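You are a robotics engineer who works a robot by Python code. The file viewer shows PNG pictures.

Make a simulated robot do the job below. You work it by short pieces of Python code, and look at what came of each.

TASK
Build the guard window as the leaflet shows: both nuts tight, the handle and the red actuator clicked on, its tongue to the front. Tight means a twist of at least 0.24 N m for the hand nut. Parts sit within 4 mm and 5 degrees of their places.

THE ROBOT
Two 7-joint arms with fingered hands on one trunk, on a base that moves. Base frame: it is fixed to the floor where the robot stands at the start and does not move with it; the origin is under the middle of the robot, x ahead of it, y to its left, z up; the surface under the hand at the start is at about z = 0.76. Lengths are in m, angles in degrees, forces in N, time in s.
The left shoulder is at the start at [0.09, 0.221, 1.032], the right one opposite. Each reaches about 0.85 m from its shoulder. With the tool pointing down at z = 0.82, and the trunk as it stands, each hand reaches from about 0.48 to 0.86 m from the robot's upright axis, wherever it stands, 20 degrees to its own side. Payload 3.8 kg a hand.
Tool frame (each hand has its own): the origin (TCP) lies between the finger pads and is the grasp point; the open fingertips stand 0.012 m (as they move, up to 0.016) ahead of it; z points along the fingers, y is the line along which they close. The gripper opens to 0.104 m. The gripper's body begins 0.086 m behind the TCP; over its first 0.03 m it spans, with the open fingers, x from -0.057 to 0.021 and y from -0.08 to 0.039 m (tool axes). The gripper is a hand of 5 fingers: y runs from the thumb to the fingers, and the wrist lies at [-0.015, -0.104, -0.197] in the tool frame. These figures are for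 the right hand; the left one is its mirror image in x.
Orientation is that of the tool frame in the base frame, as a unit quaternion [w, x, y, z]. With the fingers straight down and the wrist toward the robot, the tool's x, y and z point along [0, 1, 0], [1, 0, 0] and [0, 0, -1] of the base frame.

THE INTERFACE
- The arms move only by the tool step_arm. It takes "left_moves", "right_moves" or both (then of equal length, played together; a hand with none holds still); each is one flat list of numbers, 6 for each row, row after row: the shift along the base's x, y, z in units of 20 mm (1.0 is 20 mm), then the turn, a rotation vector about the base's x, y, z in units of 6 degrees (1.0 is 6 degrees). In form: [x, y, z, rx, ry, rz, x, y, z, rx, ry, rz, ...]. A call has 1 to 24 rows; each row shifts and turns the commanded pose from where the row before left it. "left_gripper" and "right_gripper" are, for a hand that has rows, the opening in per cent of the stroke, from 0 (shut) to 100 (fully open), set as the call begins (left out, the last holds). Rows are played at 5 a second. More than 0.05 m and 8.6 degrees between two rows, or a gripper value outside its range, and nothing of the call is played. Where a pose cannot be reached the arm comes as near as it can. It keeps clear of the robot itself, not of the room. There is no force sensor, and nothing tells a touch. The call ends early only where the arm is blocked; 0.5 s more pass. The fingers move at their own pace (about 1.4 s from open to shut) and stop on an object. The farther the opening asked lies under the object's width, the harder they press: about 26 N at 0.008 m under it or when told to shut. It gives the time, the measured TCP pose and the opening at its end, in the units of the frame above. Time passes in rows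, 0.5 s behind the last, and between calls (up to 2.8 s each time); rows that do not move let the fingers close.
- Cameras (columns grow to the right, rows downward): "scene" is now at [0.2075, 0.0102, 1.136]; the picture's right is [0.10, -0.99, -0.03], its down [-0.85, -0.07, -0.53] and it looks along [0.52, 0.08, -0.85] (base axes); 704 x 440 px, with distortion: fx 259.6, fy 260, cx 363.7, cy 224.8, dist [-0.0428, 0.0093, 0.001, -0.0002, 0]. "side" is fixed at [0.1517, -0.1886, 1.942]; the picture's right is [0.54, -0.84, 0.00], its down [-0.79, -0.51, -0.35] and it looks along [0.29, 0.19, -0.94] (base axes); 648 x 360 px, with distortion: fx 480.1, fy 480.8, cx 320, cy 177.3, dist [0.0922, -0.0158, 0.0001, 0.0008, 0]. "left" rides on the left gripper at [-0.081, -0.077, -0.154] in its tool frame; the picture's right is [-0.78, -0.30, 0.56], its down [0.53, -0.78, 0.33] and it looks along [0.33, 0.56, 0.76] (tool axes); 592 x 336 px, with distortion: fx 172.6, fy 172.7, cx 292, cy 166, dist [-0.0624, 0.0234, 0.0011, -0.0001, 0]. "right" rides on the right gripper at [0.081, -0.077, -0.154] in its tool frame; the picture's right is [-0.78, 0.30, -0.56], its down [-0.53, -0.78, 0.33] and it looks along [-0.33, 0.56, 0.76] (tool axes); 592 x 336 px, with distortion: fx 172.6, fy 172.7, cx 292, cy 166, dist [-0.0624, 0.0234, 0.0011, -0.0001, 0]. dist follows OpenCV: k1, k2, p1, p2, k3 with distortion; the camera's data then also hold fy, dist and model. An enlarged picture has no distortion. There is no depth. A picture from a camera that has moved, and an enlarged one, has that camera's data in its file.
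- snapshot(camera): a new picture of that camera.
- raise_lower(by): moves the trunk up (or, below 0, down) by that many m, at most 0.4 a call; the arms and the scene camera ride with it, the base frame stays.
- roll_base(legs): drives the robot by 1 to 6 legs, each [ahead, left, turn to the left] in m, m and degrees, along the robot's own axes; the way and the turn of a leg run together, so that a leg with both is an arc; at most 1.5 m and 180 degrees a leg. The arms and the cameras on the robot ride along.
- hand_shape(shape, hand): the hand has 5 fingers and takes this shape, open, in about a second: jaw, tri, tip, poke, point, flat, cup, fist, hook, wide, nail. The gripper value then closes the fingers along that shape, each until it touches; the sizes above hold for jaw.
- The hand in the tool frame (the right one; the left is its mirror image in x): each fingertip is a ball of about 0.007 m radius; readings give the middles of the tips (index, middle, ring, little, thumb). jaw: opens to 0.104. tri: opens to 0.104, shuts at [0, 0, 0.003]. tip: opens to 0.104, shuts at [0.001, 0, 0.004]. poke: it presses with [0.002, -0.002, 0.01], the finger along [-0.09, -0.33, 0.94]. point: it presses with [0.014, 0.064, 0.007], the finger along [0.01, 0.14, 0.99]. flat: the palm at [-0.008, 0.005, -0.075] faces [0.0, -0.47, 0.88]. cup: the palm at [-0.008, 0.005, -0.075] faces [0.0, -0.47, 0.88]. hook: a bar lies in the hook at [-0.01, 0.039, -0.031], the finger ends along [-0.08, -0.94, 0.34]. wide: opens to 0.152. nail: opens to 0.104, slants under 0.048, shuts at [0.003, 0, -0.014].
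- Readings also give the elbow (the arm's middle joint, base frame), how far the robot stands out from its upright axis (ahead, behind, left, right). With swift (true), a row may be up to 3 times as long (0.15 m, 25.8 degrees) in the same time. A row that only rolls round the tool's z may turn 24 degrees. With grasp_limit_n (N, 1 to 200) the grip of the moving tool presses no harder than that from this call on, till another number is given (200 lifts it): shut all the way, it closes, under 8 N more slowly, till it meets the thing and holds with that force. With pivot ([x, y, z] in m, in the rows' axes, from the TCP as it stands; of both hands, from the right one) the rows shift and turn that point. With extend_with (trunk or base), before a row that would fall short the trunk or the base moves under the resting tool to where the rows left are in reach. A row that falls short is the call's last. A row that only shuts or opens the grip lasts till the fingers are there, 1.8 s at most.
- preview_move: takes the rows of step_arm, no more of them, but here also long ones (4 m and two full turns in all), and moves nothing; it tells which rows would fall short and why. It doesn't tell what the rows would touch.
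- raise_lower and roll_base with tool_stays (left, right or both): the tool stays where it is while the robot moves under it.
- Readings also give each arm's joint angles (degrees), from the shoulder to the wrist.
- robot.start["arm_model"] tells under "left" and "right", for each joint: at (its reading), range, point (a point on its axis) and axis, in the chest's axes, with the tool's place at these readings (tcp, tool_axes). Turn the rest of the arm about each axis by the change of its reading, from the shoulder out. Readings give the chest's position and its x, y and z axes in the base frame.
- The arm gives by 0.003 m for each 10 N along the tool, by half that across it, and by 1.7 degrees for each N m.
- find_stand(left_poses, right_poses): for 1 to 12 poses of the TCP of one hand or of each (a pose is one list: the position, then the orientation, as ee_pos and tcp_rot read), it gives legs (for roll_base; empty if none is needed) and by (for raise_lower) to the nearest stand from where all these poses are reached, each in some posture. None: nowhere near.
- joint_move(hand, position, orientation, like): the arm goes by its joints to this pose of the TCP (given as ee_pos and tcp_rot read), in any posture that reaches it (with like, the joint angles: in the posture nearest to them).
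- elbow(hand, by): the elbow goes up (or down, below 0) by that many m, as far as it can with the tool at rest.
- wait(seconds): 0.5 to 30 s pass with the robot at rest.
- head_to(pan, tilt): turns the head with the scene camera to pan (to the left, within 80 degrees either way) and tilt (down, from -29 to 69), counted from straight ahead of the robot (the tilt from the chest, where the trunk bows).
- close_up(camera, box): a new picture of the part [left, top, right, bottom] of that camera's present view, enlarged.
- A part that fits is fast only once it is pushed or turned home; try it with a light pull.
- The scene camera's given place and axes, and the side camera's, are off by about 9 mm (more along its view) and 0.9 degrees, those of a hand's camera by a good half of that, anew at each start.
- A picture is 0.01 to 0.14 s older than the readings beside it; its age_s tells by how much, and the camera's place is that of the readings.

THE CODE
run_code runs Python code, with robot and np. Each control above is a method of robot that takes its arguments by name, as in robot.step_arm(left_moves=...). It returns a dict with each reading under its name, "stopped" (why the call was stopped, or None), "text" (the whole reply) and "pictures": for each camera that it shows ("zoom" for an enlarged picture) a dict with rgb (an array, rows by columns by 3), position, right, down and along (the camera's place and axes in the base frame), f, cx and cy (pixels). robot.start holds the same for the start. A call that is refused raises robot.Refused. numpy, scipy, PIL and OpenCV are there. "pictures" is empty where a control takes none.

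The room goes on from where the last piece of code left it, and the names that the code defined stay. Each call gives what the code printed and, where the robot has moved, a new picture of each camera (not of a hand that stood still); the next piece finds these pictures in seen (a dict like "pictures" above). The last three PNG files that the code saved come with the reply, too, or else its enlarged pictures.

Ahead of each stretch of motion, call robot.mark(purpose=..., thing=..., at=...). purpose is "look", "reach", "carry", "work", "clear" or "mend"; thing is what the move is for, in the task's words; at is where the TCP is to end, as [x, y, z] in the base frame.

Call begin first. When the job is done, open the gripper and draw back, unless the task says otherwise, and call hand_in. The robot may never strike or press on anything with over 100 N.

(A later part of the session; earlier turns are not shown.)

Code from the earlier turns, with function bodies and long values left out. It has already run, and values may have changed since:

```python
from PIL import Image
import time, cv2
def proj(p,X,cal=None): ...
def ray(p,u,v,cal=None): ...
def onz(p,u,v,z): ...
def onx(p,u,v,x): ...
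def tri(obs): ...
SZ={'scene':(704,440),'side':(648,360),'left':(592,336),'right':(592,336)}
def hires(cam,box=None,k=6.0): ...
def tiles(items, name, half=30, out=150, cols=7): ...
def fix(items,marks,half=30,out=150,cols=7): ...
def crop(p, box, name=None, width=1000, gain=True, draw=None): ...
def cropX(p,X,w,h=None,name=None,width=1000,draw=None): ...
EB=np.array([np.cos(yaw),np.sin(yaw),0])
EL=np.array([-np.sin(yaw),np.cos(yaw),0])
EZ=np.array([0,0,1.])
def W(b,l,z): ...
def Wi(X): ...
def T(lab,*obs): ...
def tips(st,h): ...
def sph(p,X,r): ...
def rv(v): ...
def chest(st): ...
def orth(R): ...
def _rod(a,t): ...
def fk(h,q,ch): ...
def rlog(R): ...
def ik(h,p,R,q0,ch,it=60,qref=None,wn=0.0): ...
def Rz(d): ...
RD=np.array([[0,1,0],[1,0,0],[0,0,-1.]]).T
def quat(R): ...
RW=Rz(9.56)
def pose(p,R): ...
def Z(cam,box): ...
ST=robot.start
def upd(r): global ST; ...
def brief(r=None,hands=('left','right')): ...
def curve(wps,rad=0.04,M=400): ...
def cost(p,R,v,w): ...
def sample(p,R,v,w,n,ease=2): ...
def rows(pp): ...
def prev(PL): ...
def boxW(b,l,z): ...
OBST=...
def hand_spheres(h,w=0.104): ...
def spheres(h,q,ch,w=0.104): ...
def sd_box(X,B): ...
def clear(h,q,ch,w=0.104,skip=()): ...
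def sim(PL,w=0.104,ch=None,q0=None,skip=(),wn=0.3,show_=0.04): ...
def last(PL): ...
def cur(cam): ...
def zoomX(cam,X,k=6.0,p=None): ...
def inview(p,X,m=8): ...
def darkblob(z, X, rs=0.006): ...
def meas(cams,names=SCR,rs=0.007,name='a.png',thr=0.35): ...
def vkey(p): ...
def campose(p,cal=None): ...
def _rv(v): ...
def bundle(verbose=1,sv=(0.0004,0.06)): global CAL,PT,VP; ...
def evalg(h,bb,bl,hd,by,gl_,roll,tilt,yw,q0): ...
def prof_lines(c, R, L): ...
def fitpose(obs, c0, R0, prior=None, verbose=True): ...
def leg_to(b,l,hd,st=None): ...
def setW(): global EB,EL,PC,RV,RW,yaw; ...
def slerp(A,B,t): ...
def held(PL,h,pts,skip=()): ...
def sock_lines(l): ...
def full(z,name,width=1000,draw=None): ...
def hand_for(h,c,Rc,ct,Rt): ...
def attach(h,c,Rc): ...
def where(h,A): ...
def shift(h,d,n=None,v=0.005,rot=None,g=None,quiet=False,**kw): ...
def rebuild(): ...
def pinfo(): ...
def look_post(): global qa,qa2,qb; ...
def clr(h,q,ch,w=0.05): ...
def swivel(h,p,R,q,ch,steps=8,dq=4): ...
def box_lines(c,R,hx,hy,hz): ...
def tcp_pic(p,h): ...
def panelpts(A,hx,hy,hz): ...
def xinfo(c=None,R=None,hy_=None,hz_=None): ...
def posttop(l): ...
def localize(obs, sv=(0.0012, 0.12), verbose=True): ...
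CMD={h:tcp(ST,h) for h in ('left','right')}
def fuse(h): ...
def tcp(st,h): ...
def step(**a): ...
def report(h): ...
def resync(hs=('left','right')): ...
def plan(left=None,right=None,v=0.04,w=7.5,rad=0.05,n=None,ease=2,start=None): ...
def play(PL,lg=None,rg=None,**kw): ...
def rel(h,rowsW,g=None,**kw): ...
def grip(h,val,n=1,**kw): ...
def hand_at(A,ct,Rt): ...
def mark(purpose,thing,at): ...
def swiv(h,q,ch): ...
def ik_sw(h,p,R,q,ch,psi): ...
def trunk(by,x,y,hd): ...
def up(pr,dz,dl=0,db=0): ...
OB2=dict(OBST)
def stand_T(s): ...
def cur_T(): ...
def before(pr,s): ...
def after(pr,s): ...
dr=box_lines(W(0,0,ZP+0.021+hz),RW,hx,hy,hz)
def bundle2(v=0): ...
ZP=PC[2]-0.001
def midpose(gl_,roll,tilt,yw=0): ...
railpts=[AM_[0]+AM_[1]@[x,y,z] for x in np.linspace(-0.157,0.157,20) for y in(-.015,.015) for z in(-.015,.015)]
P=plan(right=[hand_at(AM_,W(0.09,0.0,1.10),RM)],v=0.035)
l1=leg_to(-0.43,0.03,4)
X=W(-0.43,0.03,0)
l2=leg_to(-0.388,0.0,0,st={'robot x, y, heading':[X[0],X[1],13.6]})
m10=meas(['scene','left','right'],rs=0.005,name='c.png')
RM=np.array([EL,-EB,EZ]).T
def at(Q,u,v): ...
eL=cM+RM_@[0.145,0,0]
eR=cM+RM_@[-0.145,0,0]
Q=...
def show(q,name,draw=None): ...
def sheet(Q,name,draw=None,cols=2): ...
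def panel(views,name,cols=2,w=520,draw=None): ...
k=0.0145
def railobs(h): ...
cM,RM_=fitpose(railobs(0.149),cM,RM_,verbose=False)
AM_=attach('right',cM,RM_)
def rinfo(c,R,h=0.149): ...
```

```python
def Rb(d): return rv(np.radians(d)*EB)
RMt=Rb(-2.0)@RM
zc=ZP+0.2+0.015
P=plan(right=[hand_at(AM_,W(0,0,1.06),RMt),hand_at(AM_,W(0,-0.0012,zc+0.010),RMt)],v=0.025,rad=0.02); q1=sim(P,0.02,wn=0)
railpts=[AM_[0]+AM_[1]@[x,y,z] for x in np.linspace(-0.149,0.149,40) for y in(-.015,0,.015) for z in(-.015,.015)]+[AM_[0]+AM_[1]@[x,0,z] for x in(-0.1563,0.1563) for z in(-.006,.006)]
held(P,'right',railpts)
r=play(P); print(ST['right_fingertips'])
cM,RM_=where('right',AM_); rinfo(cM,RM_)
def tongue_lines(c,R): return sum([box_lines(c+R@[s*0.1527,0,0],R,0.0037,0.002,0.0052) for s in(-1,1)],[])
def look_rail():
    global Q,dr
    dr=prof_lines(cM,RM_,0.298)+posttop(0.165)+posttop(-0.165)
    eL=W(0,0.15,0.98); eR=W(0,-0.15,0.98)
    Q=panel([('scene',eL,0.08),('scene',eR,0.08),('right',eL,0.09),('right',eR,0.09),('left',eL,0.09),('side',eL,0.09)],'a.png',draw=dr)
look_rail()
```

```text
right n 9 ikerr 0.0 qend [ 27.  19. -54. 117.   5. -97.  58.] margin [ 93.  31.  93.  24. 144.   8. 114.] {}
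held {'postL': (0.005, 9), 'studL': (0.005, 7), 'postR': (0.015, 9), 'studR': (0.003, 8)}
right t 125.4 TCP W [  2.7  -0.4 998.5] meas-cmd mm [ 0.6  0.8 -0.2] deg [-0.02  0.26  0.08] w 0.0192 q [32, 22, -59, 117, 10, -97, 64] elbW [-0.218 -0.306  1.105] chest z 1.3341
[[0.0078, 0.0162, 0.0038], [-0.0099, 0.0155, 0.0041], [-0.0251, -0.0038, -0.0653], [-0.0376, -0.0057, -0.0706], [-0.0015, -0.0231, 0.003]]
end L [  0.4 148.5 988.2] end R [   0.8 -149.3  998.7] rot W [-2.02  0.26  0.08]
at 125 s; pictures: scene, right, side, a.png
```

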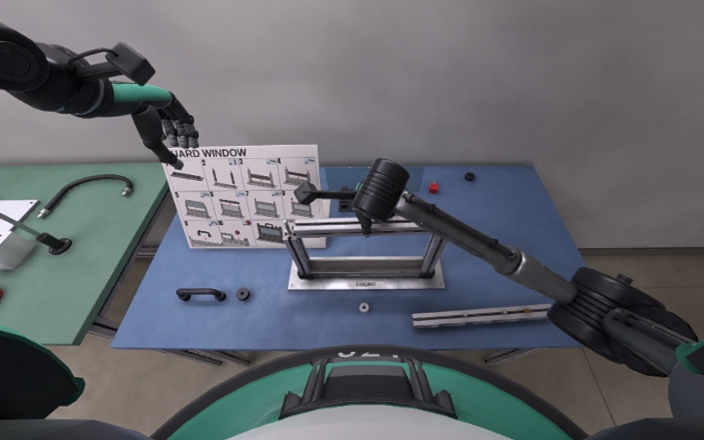

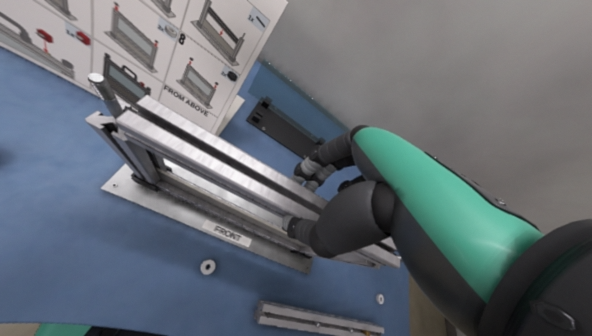

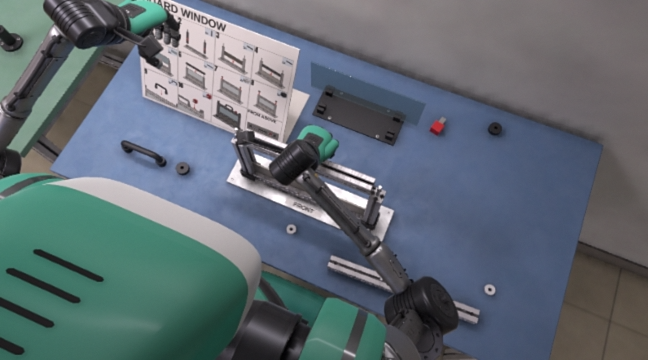

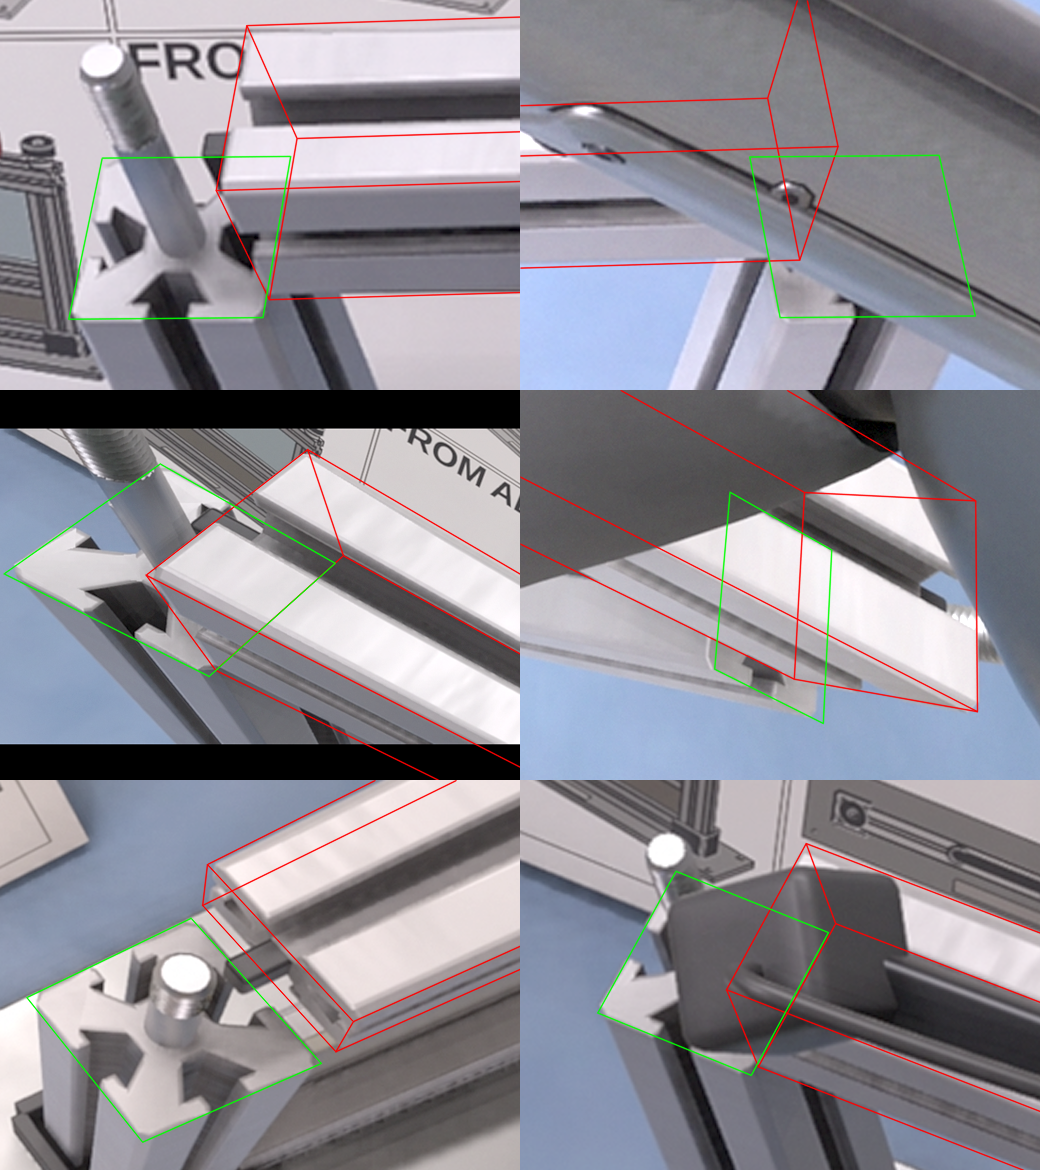

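```python
Q0=panel([('side',W(0,-0.15,0.98),0.09)],'b.png',draw=dr)
r=rel('right',[[0,0,-4.5],[0,0,-4.5],[0,1.0,-1],[0,1.1,-1],[0,0,-3],[0,0,-4],[0,0,-4]]); print(ST['right_fingertips'])
cM,RM_=where('right',AM_); rinfo(cM,RM_)
def look_rail():
    global Q,dr
    dr=prof_lines(cM,RM_,0.298)+posttop(0.165)+posttop(-0.165)
    eL=W(0,0.15,0.97); eR=W(0,-0.15,0.97)
    Q=panel([('scene',eL,0.08),('side',eR,0.08),('left',eL,0.09),('right',eR,0.09)],'a.png',draw=dr)
look_rail()
```

```text
right t 127.9 TCP W [  1.    1.  976.5] meas-cmd mm [-1.   0.2 -0.2] deg [-0.04  0.24  0.03] w 0.0192 q [31, 22, -60, 115, 8, -93, 64] elbW [-0.223 -0.308  1.101] chest z 1.3341
[[0.0078, 0.0162, 0.0038], [-0.0099, 0.0155, 0.0041], [-0.0251, -0.0038, -0.0653], [-0.0376, -0.0057, -0.0706], [-0.0015, -0.0231, 0.003]]
end L [ -1.1 150.  966.1] end R [  -1.  -147.8  976.7] rot W [-2.04  0.24  0.03]
at 128 s; pictures: scene, right, side, b.png, a.png
```

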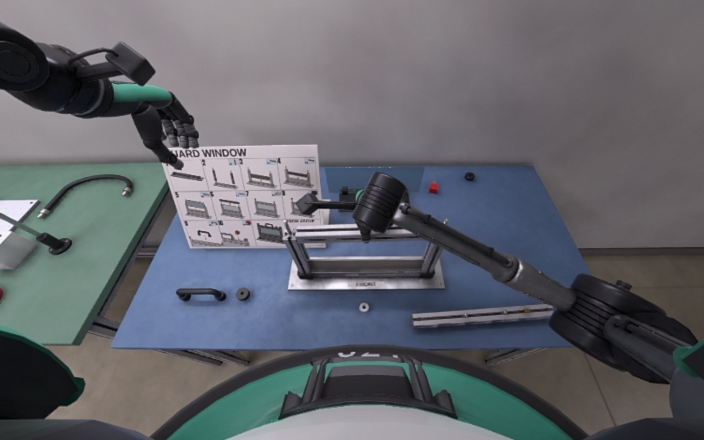

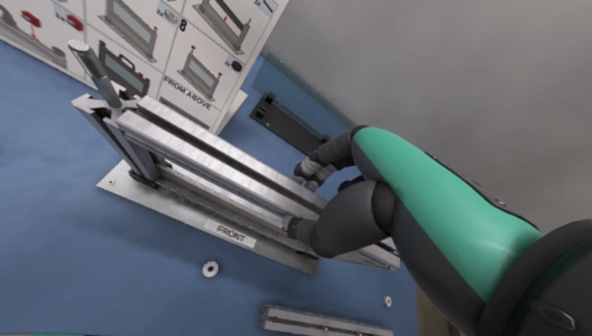

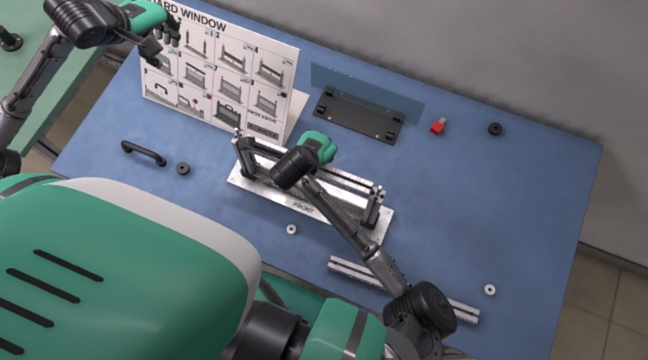

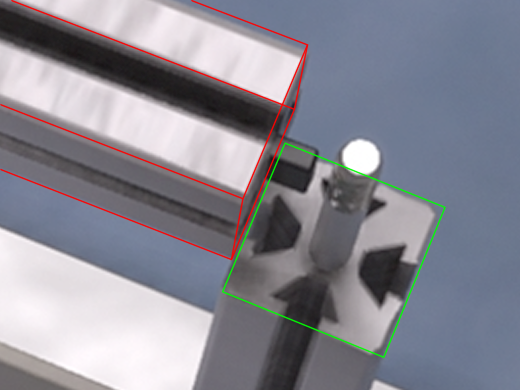

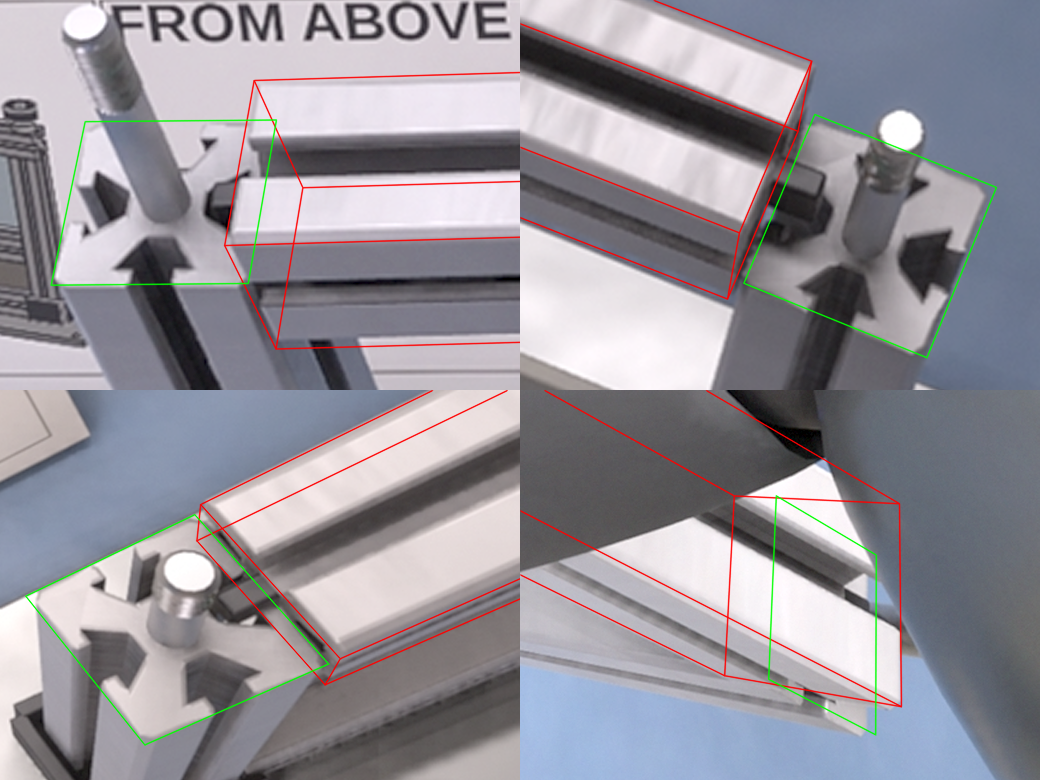

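```python
import inspect
brief()
cM,RM_=where('right',AM_); rinfo(cM,RM_)
print(Wi(cM))
look_rail()
pe,Re=hand_at(AM_,W(0,0,ZP+0.082),RM)
print(Wi(pe),Wi(CMD['right'][0]))
c1=cM.copy()
PL=plan(right=[hand_at(AM_,W(0,0,0.955),RM),(pe,Re)],v=0.015)
sim(PL,w=0.03,wn=0)
print(list(OBST.keys()))
```

```text
t 127.9 stopped None base [0.0878, -0.0109, 9.5] chest [0.0624, -0.0154, 1.3341] pitch 0.5
left [0.4531, 0.3573, 1.1711] [-0.004, 0.647, 0.762, 0.0] w 0.0369 q [16.7, 53.1, 3.0, 129.4, 50.4, -96.8, 28.7] elb [0.1009, 0.4517, 1.1748]
right [0.475, 0.0554, 0.9764] [-0.03, 0.652, 0.757, -0.015] w 0.0192 q [30.6, 22.3, -59.9, 115.2, 8.2, -93.4, 64.5] elb [0.3048, -0.2867, 1.1006]
end L [ -1.1 150.  966.1] end R [  -1.  -147.8  976.7] rot W [-2.04  0.24  0.03]
[-0.001   0.0011  0.9714]
[ 0.002  -0.0003  0.8557] [0.002  0.0008 0.9767]
right n 11 ikerr 0.0 qend [ 24.  23. -65. 100.   1. -73.  69.] margin [ 90.  45.  82.  29. 156.  22. 103.] {'dark': (np.float64(0.009), 'hand', 11)}
['table', 'wall', 'leaflet', 'pane', 'rack', 'base', 'dark', 'handle', 'toprail', 'postL', 'studL', 'postR', 'studR', 'rackL', 'rackR']
at 128 s; pictures: a.png
```

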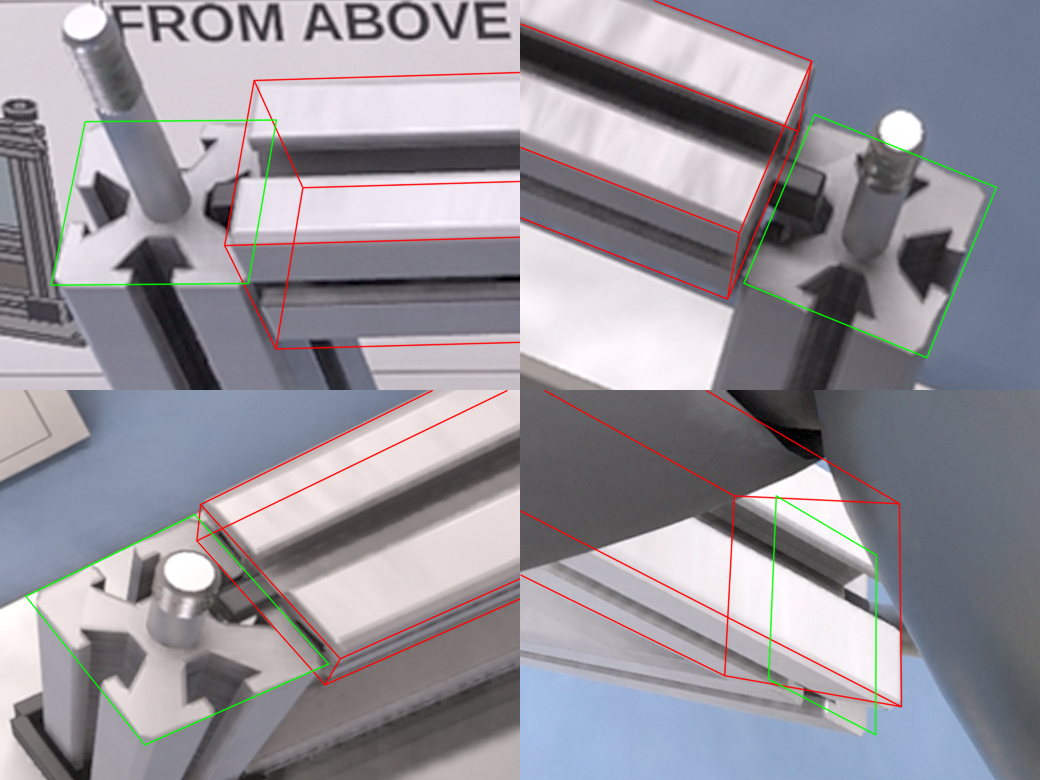

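```python
mark('carry','middle rail',pe)
c1=W(-0.0005,0.0005,0.962); c2=W(0,0,0.945)
PL=plan(right=[hand_at(AM_,c1,Rb(-1.5)@RM),hand_at(AM_,c2,RM)],v=0.007,rad=0.01)
print(len(PL['right'][0]))
play(PL)
cM,RM_=where('right',AM_); rinfo(cM,RM_)
def look_rail(z=None):
    global Q,dr
    dr=prof_lines(cM,RM_,0.298)+posttop(0.165)+posttop(-0.165)
    z=z or cM[2]+0.01
    eL=W(0,0.15,z); eR=W(0,-0.15,z)
    Q=panel([('scene',eL,0.08),('scene',eR,0.08),('side',eL,0.09),('side',eR,0.09)],'a.png',draw=dr)
look_rail()
```

```text
7
right t 129.6 TCP W [  1.4  -0.  951.2] meas-cmd mm [-0.7  0.2  1.1] deg [-0.04  0.28  0.03] w 0.0192 q [29, 24, -61, 114, 8, -88, 66] elbW [-0.233 -0.315  1.099] chest z 1.3338
end L [ -0.8 149.2 946. ] end R [  -0.6 -148.8  946.2] rot W [-0.04  0.28  0.03]
at 130 s; pictures: scene, right, side, a.png
```

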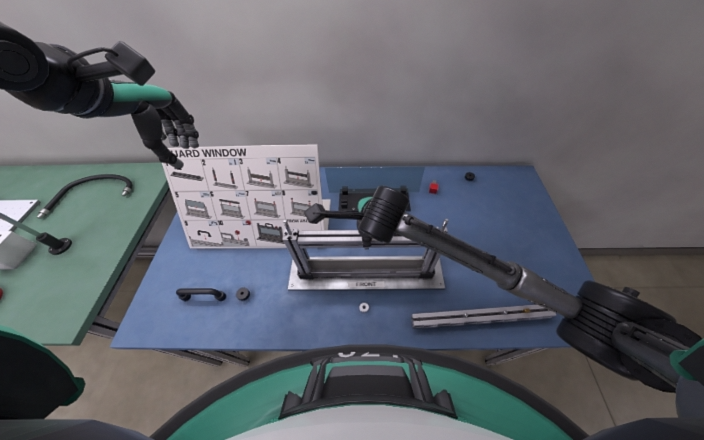

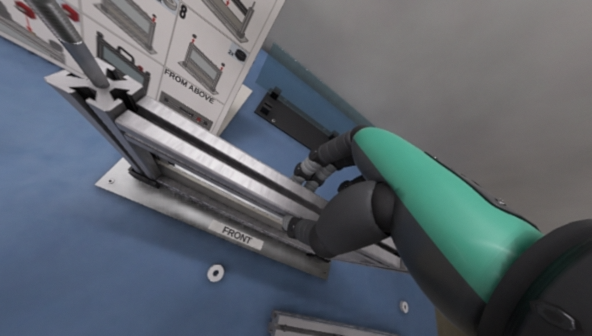

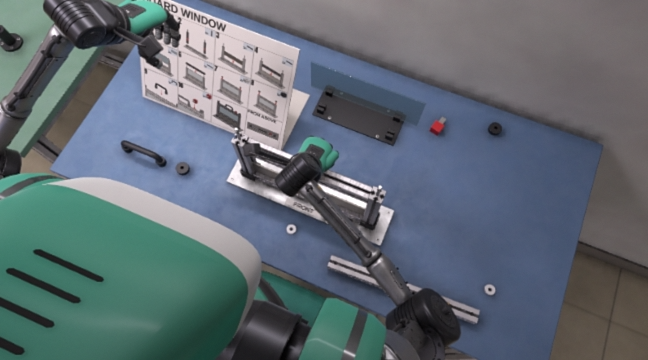

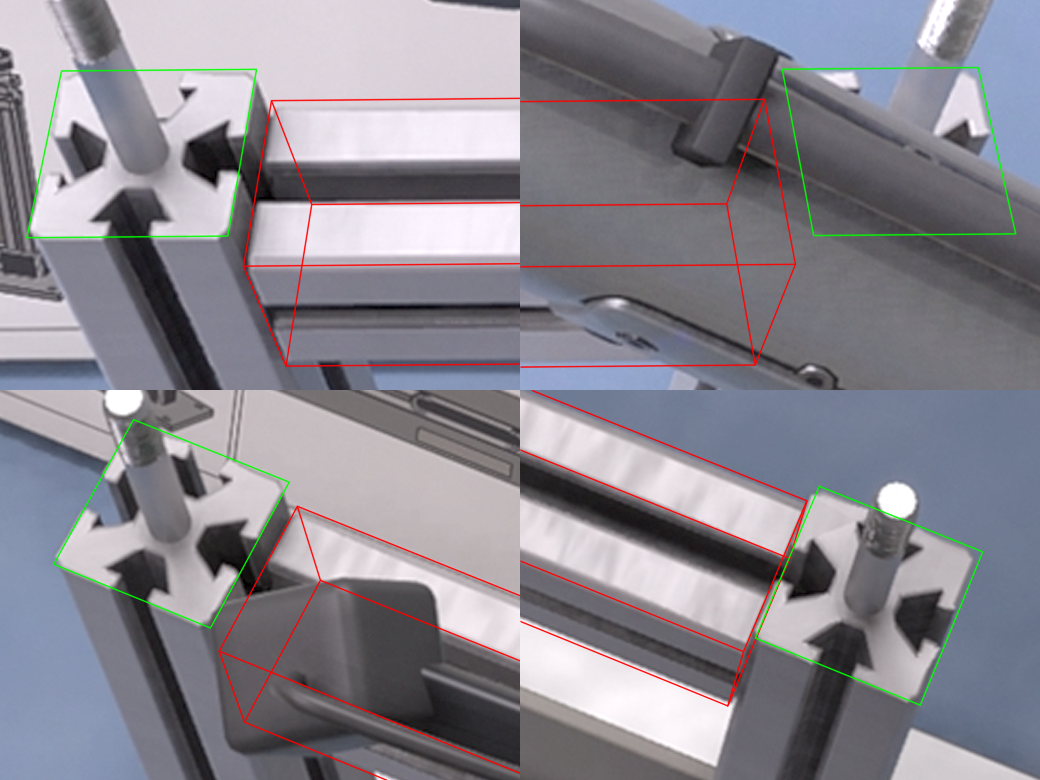

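```python
PL=plan(right=[hand_at(AM_,W(0,0,0.866),RM)],v=0.018)
P2=plan(right=[hand_at(AM_,W(0,0,0.8505),RM)],v=0.006,start={'right':last(PL,'right')} if False else {'right':hand_at(AM_,W(0,0,0.866),RM)},ease=1)
from scipy.spatial.transform import Rotation as Rot_
def cat(*PLs):
    out={}
    for h in PLs[0]:
        P=[PLs[0][h][0]]; Rr=[PLs[0][h][1].as_matrix()]
        for p in PLs[1:]:
            P.append(p[h][0][1:]); Rr.append(p[h][1].as_matrix()[1:])
        out[h]=(np.concatenate(P),Rot_.from_matrix(np.concatenate(Rr)))
    return out
PL=cat(PL,P2); print(np.round([Wi(p)[2] for p in PL['right'][0]],4))
play(PL)
cM,RM_=where('right',AM_); rinfo(cM,RM_)
look_rail()
```

```text
[0.9501 0.9449 0.9343 0.9185 0.9027 0.8869 0.8764 0.8711 0.8685 0.8634 0.8582 0.8556]
right t 132.1 TCP W [  0.7  -1.  856.9] meas-cmd mm [-1.3 -0.8  1.3] deg [-0.07  0.3   0.08] w 0.0192 q [24, 23, -64, 101, 1, -74, 69] elbW [-0.258 -0.312  1.081] chest z 1.3338
end L [ -1.5 148.2 851.6] end R [  -1.1 -149.8  852. ] rot W [-0.07  0.3   0.08]
at 132 s; pictures: scene, right, side, a.png
```

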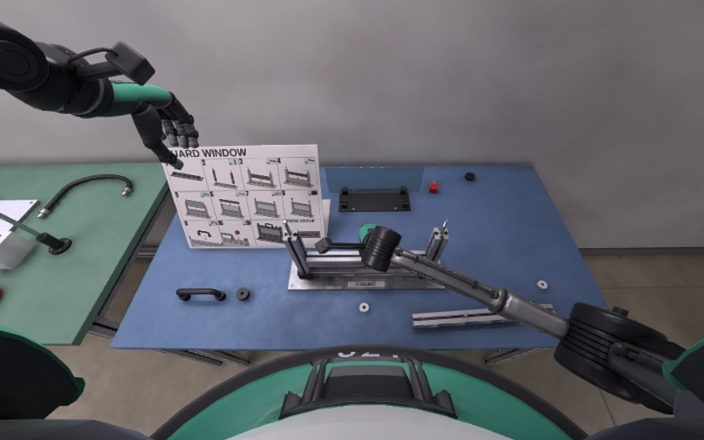

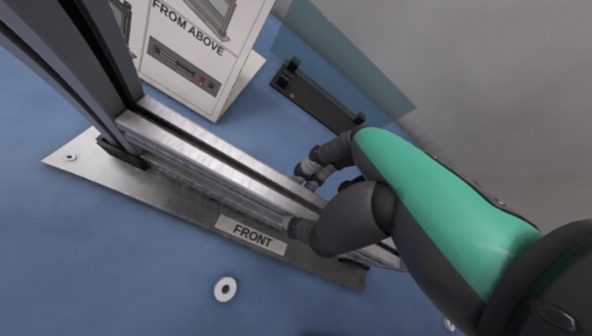

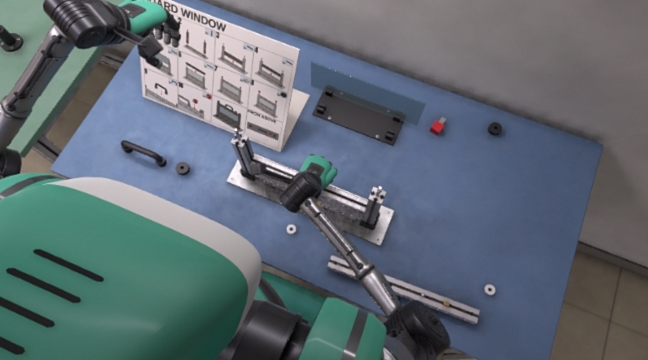

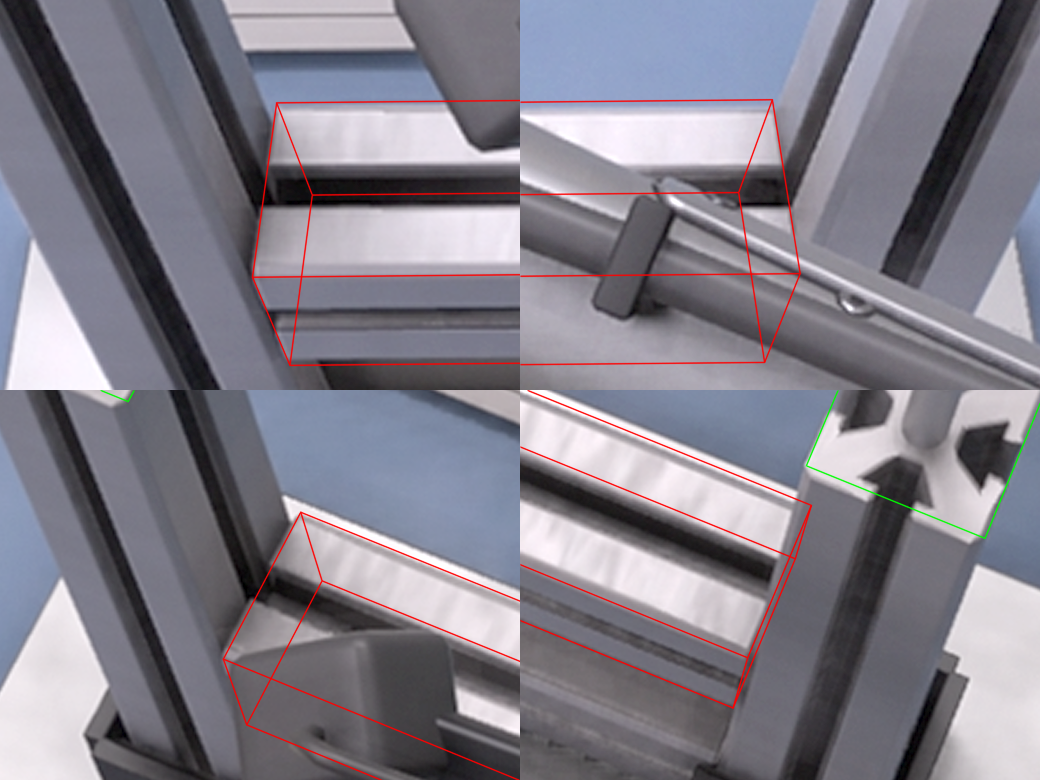

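```python
rel('right',[[0.5,0.3,-1.5],[0.3,0.2,-1.0]])
cM,RM_=where('right',AM_); rinfo(cM,RM_)
mark('clear','middle rail',W(0.0,0,1.0))
grip('right',55)
cM=W(0,0,0.8506);RM_=RM
look_rail()
```

```text
right t 132.8 TCP W [  2.2  -0.3 855.8] meas-cmd mm [-0.7 -0.6  2.7] deg [-0.11  0.19  0.  ] w 0.019 q [24, 23, -65, 100, 1, -73, 70] elbW [-0.255 -0.312  1.082] chest z 1.3338
end L [  0.1 148.9 850.5] end R [   0.1 -149.1  851. ] rot W [-0.11  0.19  0.  ]
right t 134.8 TCP W [  2.2  -1.  854. ] meas-cmd mm [-0.6 -1.3  0.9] deg [-0.06  0.23  0.04] w 0.0567 q [24, 23, -65, 100, 1, -73, 70] elbW [-0.255 -0.312  1.082] chest z 1.3338
[[0.0082, 0.036, 0.0041], [-0.0092, 0.0359, 0.0039], [-0.0252, -0.0068, -0.0567], [-0.0358, -0.008, -0.0623], [-0.0001, -0.0375, 0.0035]]
at 135 s; pictures: scene, right, side, a.png
```

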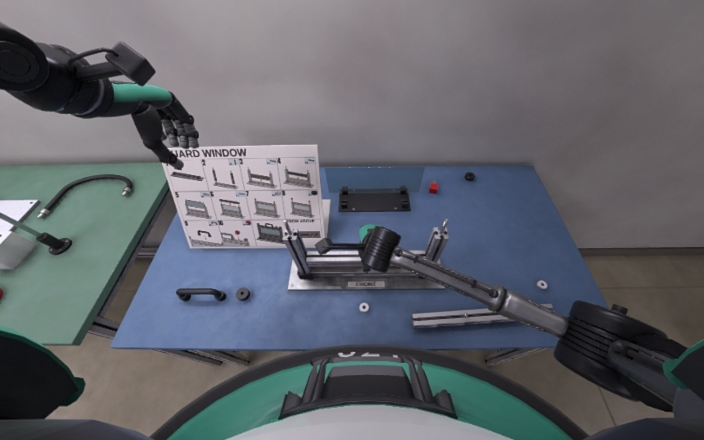

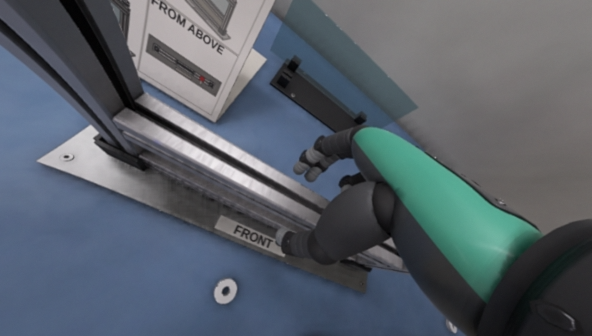

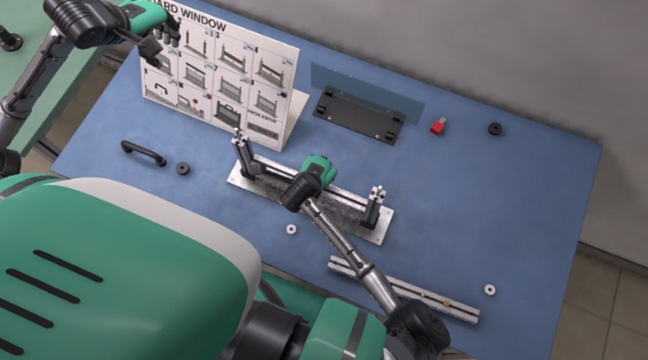

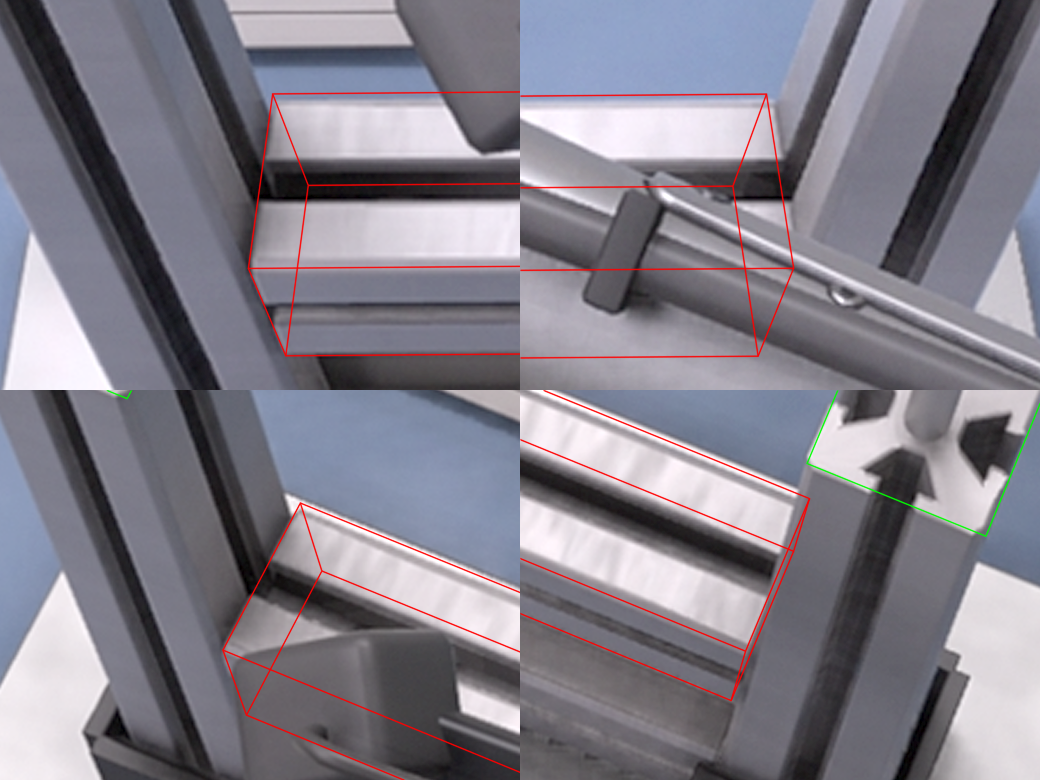

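```python
x0,y0,hd0=ST['robot x, y, heading']
def reach(h,p,R,by,psi=-35,q0=None,st=None,w=0.04):
    x,y,hd=st or ST['robot x, y, heading']
    ch=trunk(by,x,y,hd); q=np.array(q0 if q0 is not None else [30,22,-60,100,8,-74,64] if h=='right' else [30,22,-60,100,8,-74,64],float)
    q,e,ea=ik_sw(h,p,R,q,ch,psi)
    return q,e,ea,ch
RDW=RW@RD
for by in (0.28,0.22,0.18,0.15,0.12,0.09):
    for nm,p in (('pick',W(0.301,-0.03,0.868)),('lift',W(0.301,-0.03,0.93)),('over',W(0,0,1.085)),('seat',W(0,0,0.958))):
        q,e,ea,ch=reach('right',p,RDW,by)
        c=clear('right',q,ch,0.03,skip=('pane',))
        print(by,nm,q.round(0),round(e,4),round(ea,1),round(swiv('right',q,ch)),{k:(round(float(v[0]),3),v[1]) for k,v in c.items() if v[0]<0.04})
cP=W(0.301,-0.0305,0.8245)
dr=box_lines(cP,RW,0.002,0.156,0.0565)
Q=panel([('scene',W(0.301,0.126,0.86),0.12),('scene',W(0.301,-0.187,0.84),0.16),('side',W(0.301,0.126,0.84),0.16),('side',W(0.301,-0.187,0.84),0.16)],'a.png',draw=dr)
```

```text
0.28 pick [ 54.  -5. -49.  27.  12. -37.  41.] 0.0323 5.4 -50 {}
0.28 lift [ 66. -11. -53.  13.  25. -39.  33.] 0.0101 2.1 -44 {}
0.28 over [  51.   24.  -65.  123.   23. -105.   72.] 0.0 0.0 -35 {}
0.28 seat [ 42.  27. -75. 114.  11. -88.  76.] 0.0 0.0 -35 {}
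0.22 pick [ 68. -10. -55.  15.  26. -42.  34.] 0.0041 0.4 -42 {}
0.22 lift [ 69.  -1. -61.  35.  31. -55.  39.] 0.0 0.0 -35 {}
0.22 over [  59.   21.  -60.  126.   30. -114.   72.] 0.0 0.0 -35 {}
0.22 seat [ 48.  27. -72. 122.  16. -98.  75.] 0.0 0.0 -35 {}
0.18 pick [ 68.  -0. -62.  36.  29. -54.  40.] 0.0 0.0 -35 {'studR': (0.036, 'fore')}
0.18 lift [ 71.   4. -60.  46.  31. -63.  40.] 0.0 0.0 -35 {}
0.18 over [  73.   23.  -63.  127.   43. -115.   79.] 0.0 0.0 -25 {}
0.18 seat [  52.   26.  -69.  125.   20. -104.   75.] 0.0 0.0 -35 {}
0.15 pick [ 70.   4. -61.  46.  29. -60.  42.] 0.0 0.0 -35 {'studR': (0.016, 'fore')}
0.15 lift [ 73.   6. -59.  52.  31. -68.  41.] 0.0 0.0 -35 {}
0.15 over [  82.   24.  -64.  126.   51. -115.   83.] 0.0 0.0 -19 {}
0.15 seat [  56.   25.  -66.  128.   23. -109.   74.] 0.0 0.0 -35 {}
0.12 pick [ 72.   6. -60.  53.  30. -66.  43.] 0.0 0.0 -35 {'studR': (0.004, 'fore')}
0.12 lift [ 76.   7. -58.  56.  32. -72.  41.] 0.0 0.0 -35 {'studR': (0.037, 'fore')}
0.12 over [  91.   24.  -64.  125.   59. -115.   85.] 0.0 0.0 -15 {}
0.12 seat [  61.   23.  -64.  129.   28. -113.   75.] 0.0 0.0 -34 {}
0.09 pick [ 75.   9. -58.  60.  30. -72.  43.] 0.0 0.0 -36 {'postR': (0.028, 'fore'), 'studR': (0.003, 'fore')}
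0.09 lift [ 79.   9. -56.  62.  33. -78.  42.] 0.0 0.0 -36 {'studR': (0.022, 'fore')}
0.09 over [ 101.   24.  -64.  124.   67. -115.   88.] 0.0 0.0 -9 {}
0.09 seat [  74.   24.  -67.  131.   39. -115.   82.] 0.0 0.0 -26 {}
at 135 s; pictures: a.png
```

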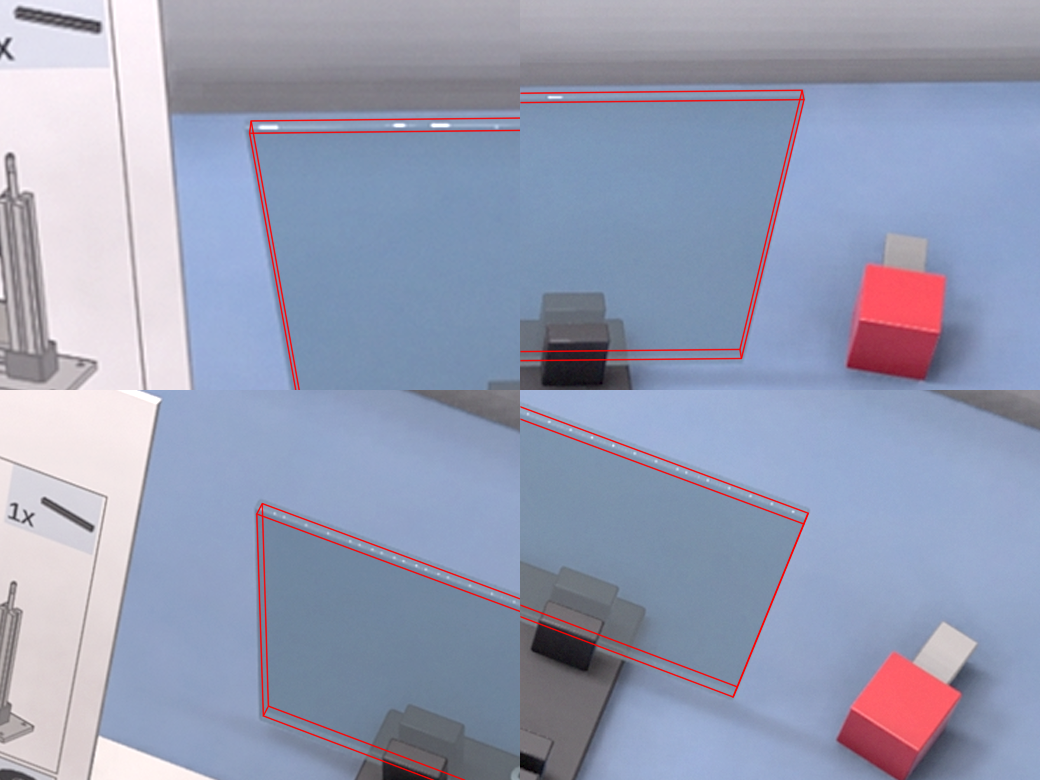

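```python
OBST['mid']=boxW((-0.015,0.015),(-0.15,0.15),(0.8356,0.8656)); OB2['mid']=OBST['mid']
print(swiv('right',np.array(ST['right_joint angles']),chest(ST)))
p0,R0=CMD['right']
pA=W(0.301,-0.0305,1.01)
PL=plan(right=[(W(0.002,0,0.93),R0),(W(0.15,-0.015,1.0),RDW),(pA,RDW)],v=0.04,rad=0.05)
o=sim(PL,w=0.057,wn=0,show_=0.05)
q=o['right']; print(swiv('right',q,chest(ST)))
for by in (0.20,0.19,0.18):
  for psi in (-35,-50,-65):
    q1,e,ea,ch=reach('right',W(0.301,-0.0305,0.865),RDW,by,psi)
    c=clear('right',q1,ch,0.03,skip=('pane',))
    print(by,psi,q1.round(0),round(e,4),round(swiv('right',q1,ch)),{k:(round(float(v[0]),3),v[1]) for k,v in c.items() if v[0]<0.06})
prev(PL)
```

```text
-48.842533729840824
right n 12 ikerr 0.0 qend [ 67.  -4. -51.  31.  24. -56.  33.] margin [ 90.  19.  82.  29. 140.  31. 102.] {'base': (np.float64(0.04), 'hand', 0), 'dark': (np.float64(0.021), 'hand', 0), 'mid': (np.float64(0.01), 'hand', 0)}
-45.01678664544035
0.2 -35 [ 68.  -5. -62.  25.  31. -47.  38.] 0.0 -35 {'leaflet': (0.044, 'cam'), 'studR': (0.054, 'fore')}
0.2 -50 [ 66.  -7. -48.  25.  18. -49.  34.] 0.0 -50 {'leaflet': (0.044, 'cam'), 'studR': (0.047, 'fore')}
0.2 -65 [ 63. -10. -33.  25.   6. -49.  30.] 0.0 -65 {'leaflet': (0.044, 'cam'), 'studR': (0.045, 'fore')}
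0.19 -35 [ 68.  -2. -62.  31.  30. -51.  39.] 0.0 -35 {'leaflet': (0.044, 'cam'), 'studR': (0.043, 'fore')}
0.19 -50 [ 65.  -5. -48.  31.  18. -52.  35.] 0.0 -50 {'leaflet': (0.044, 'cam'), 'studR': (0.034, 'fore')}
0.19 -65 [ 62.  -8. -34.  31.   6. -53.  30.] 0.0 -65 {'leaflet': (0.044, 'cam'), 'studR': (0.03, 'fore')}
0.18 -35 [ 68.  -0. -62.  36.  29. -53.  40.] 0.0 -35 {'leaflet': (0.044, 'cam'), 'studR': (0.035, 'fore')}
0.18 -50 [ 64.  -3. -48.  36.  18. -55.  35.] 0.0 -50 {'leaflet': (0.044, 'cam'), 'studR': (0.023, 'fore')}
0.18 -65 [ 61.  -7. -34.  36.   6. -56.  30.] 0.0 -65 {'leaflet': (0.044, 'cam'), 'studR': (0.019, 'fore')}
12 rows; every row is in reach
right fingertips at the last pose, as now bent (base frame): [[0.808, 0.089, 1.006], [0.812, 0.072, 1.006], [0.772, 0.049, 1.066], [0.773, 0.038, 1.072], [0.739, 0.069, 1.007]]
at 135 s; pictures: scene, side
```

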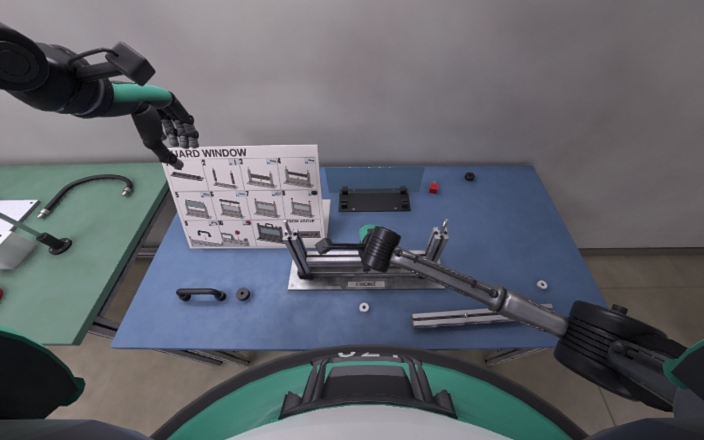

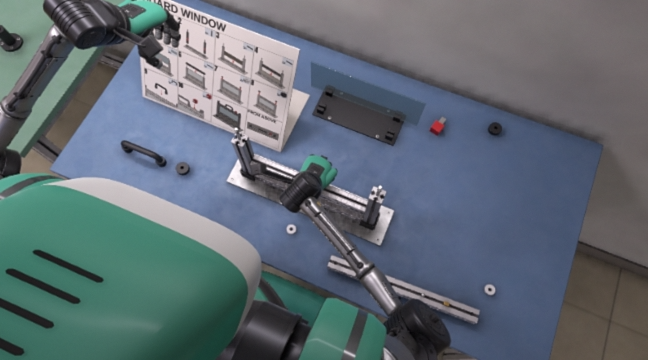

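```python
mark('reach','clear pane',W(0.301,-0.0305,0.865))
play(PL)
r=upd(robot.raise_lower(by=-0.088)); brief(); resync(); report('right'); report('left')
print(Wi(tips(ST,'right')).round(4))
obs=meas(['scene'],name='b.png')
```

```text
right t 137.7 TCP W [ 298.8  -29.8 1009.7] meas-cmd mm [-2.2  0.7 -0.3] deg [0.14 0.05 0.22] w 0.0567 q [67, -3, -53, 32, 26, -56, 34] elbW [-0.104 -0.181  1.239] chest z 1.3361
t 139.4 stopped None base [0.0879, -0.0109, 9.5] chest [0.0747, -0.0137, 1.2453] pitch 3.0
left [0.4523, 0.3561, 1.0842] [-0.004, 0.647, 0.762, 0.0] w 0.0369 q [16.1, 56.3, 5.8, 131.9, 53.2, -95.7, 30.7] elb [0.0999, 0.4617, 1.0947]
right [0.7751, 0.0746, 0.9224] [0.0, 0.645, 0.764, 0.0] w 0.0567 q [61.5, -5.4, -33.3, 41.9, 8.4, -63.0, 29.1] elb [0.4003, -0.1396, 1.1116]
right t 139.4 TCP W [300.1 -30.5 922.6] meas-cmd mm [0. 0. 0.] deg [0. 0. 0.] w 0.0567 q [62, -5, -33, 42, 8, -63, 29] elbW [-0.104 -0.179  1.112] chest z 1.2453
left t 139.4 TCP W [  30.1  301.4 1083.9] meas-cmd mm [0. 0. 0.] deg [0. 0. 0.] w 0.0369 q [16, 56, 6, 132, 53, -96, 31] elbW [-0.301  0.464  1.095] chest z 1.2453
Traceback (most recent call last):
  File "code114", line 4, in <module>
    print(Wi(tips(ST,'right')).round(4))
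          ~~^^^^^^^^^^^^^^^^^^
  File "code12", line 31, in Wi
    def Wi(X): d=np.array(X)-[PC[0],PC[1],0]; return np.array([d@EB,d@EL,d[2]])
                                                     ~~~~~~~~^^^^^^^^^^^^^^^^^^
ValueError: setting an array element with a sequence. The requested array has an inhomogeneous shape after 1 dimensions. The detected shape was (3,) + inhomogeneous part.
at 139 s; pictures: scene, right, left, side
```

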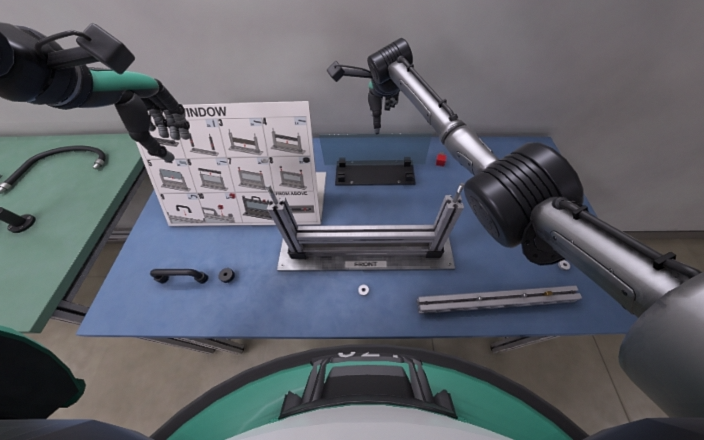

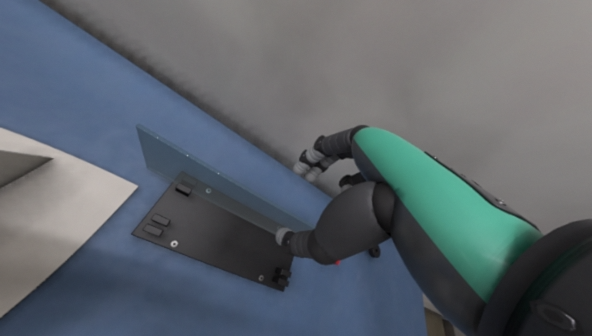

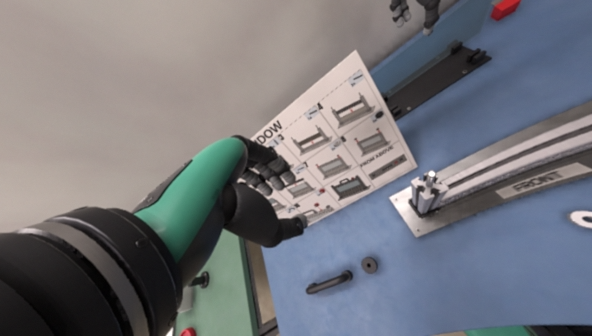

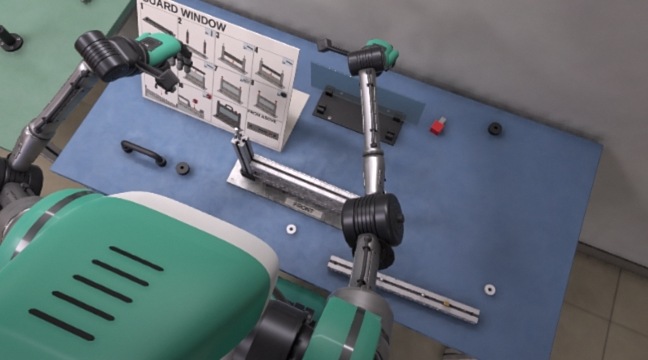

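```python
print(swiv('right',np.array(ST['right_joint angles']),chest(ST)))
pG=W(0.3015,-0.0305,0.865)
PL=plan(right=[(pG,RDW)],v=0.02)
o=sim(PL,w=0.057,wn=0,show_=0.07,skip=('pane',)); print(swiv('right',o['right'],chest(ST)))
_,_,P,A=fk('right',o['right'],chest(ST)); print(np.array([Wi(p) for p in P]).round(3))
dr=box_lines(cP,RW,0.002,0.156,0.0565)
Q=panel([('right',W(0.301,0.1,0.86),0.14),('right',W(0.301,-0.03,0.88),0.16),('left',W(0.301,-0.03,0.9),0.2),('left',W(0,-0.165,1.05),0.3)],'a.png',draw=dr)
```

```text
-64.2020011319014
right n 5 ikerr 0.0 qend [ 62.  -9. -34.  28.   7. -51.  30.] margin [108.  14. 113.  26. 156.  52. 142.] {'leaflet': (np.float64(0.044), 'cam', 5), 'studR': (np.float64(0.036), 'fore', 4)}
-64.02160424943985
[[-0.365 -0.153  1.243]
 [-0.365 -0.222  1.243]
 [-0.29  -0.209  1.199]
 [-0.106 -0.162  1.119]
 [-0.007 -0.133  1.083]
 [ 0.197 -0.046  1.062]
 [ 0.23  -0.046  1.018]]
code12:9: RuntimeWarning: invalid value encountered in divide
  f=a.astype(np.float32)/255; hi=np.percentile(f,99.7); a=(np.clip(f/hi,0,1)**0.7*255).astype(np.uint8)
code12:9: RuntimeWarning: invalid value encountered in cast
  f=a.astype(np.float32)/255; hi=np.percentile(f,99.7); a=(np.clip(f/hi,0,1)**0.7*255).astype(np.uint8)
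at 139 s; pictures: a.png
```

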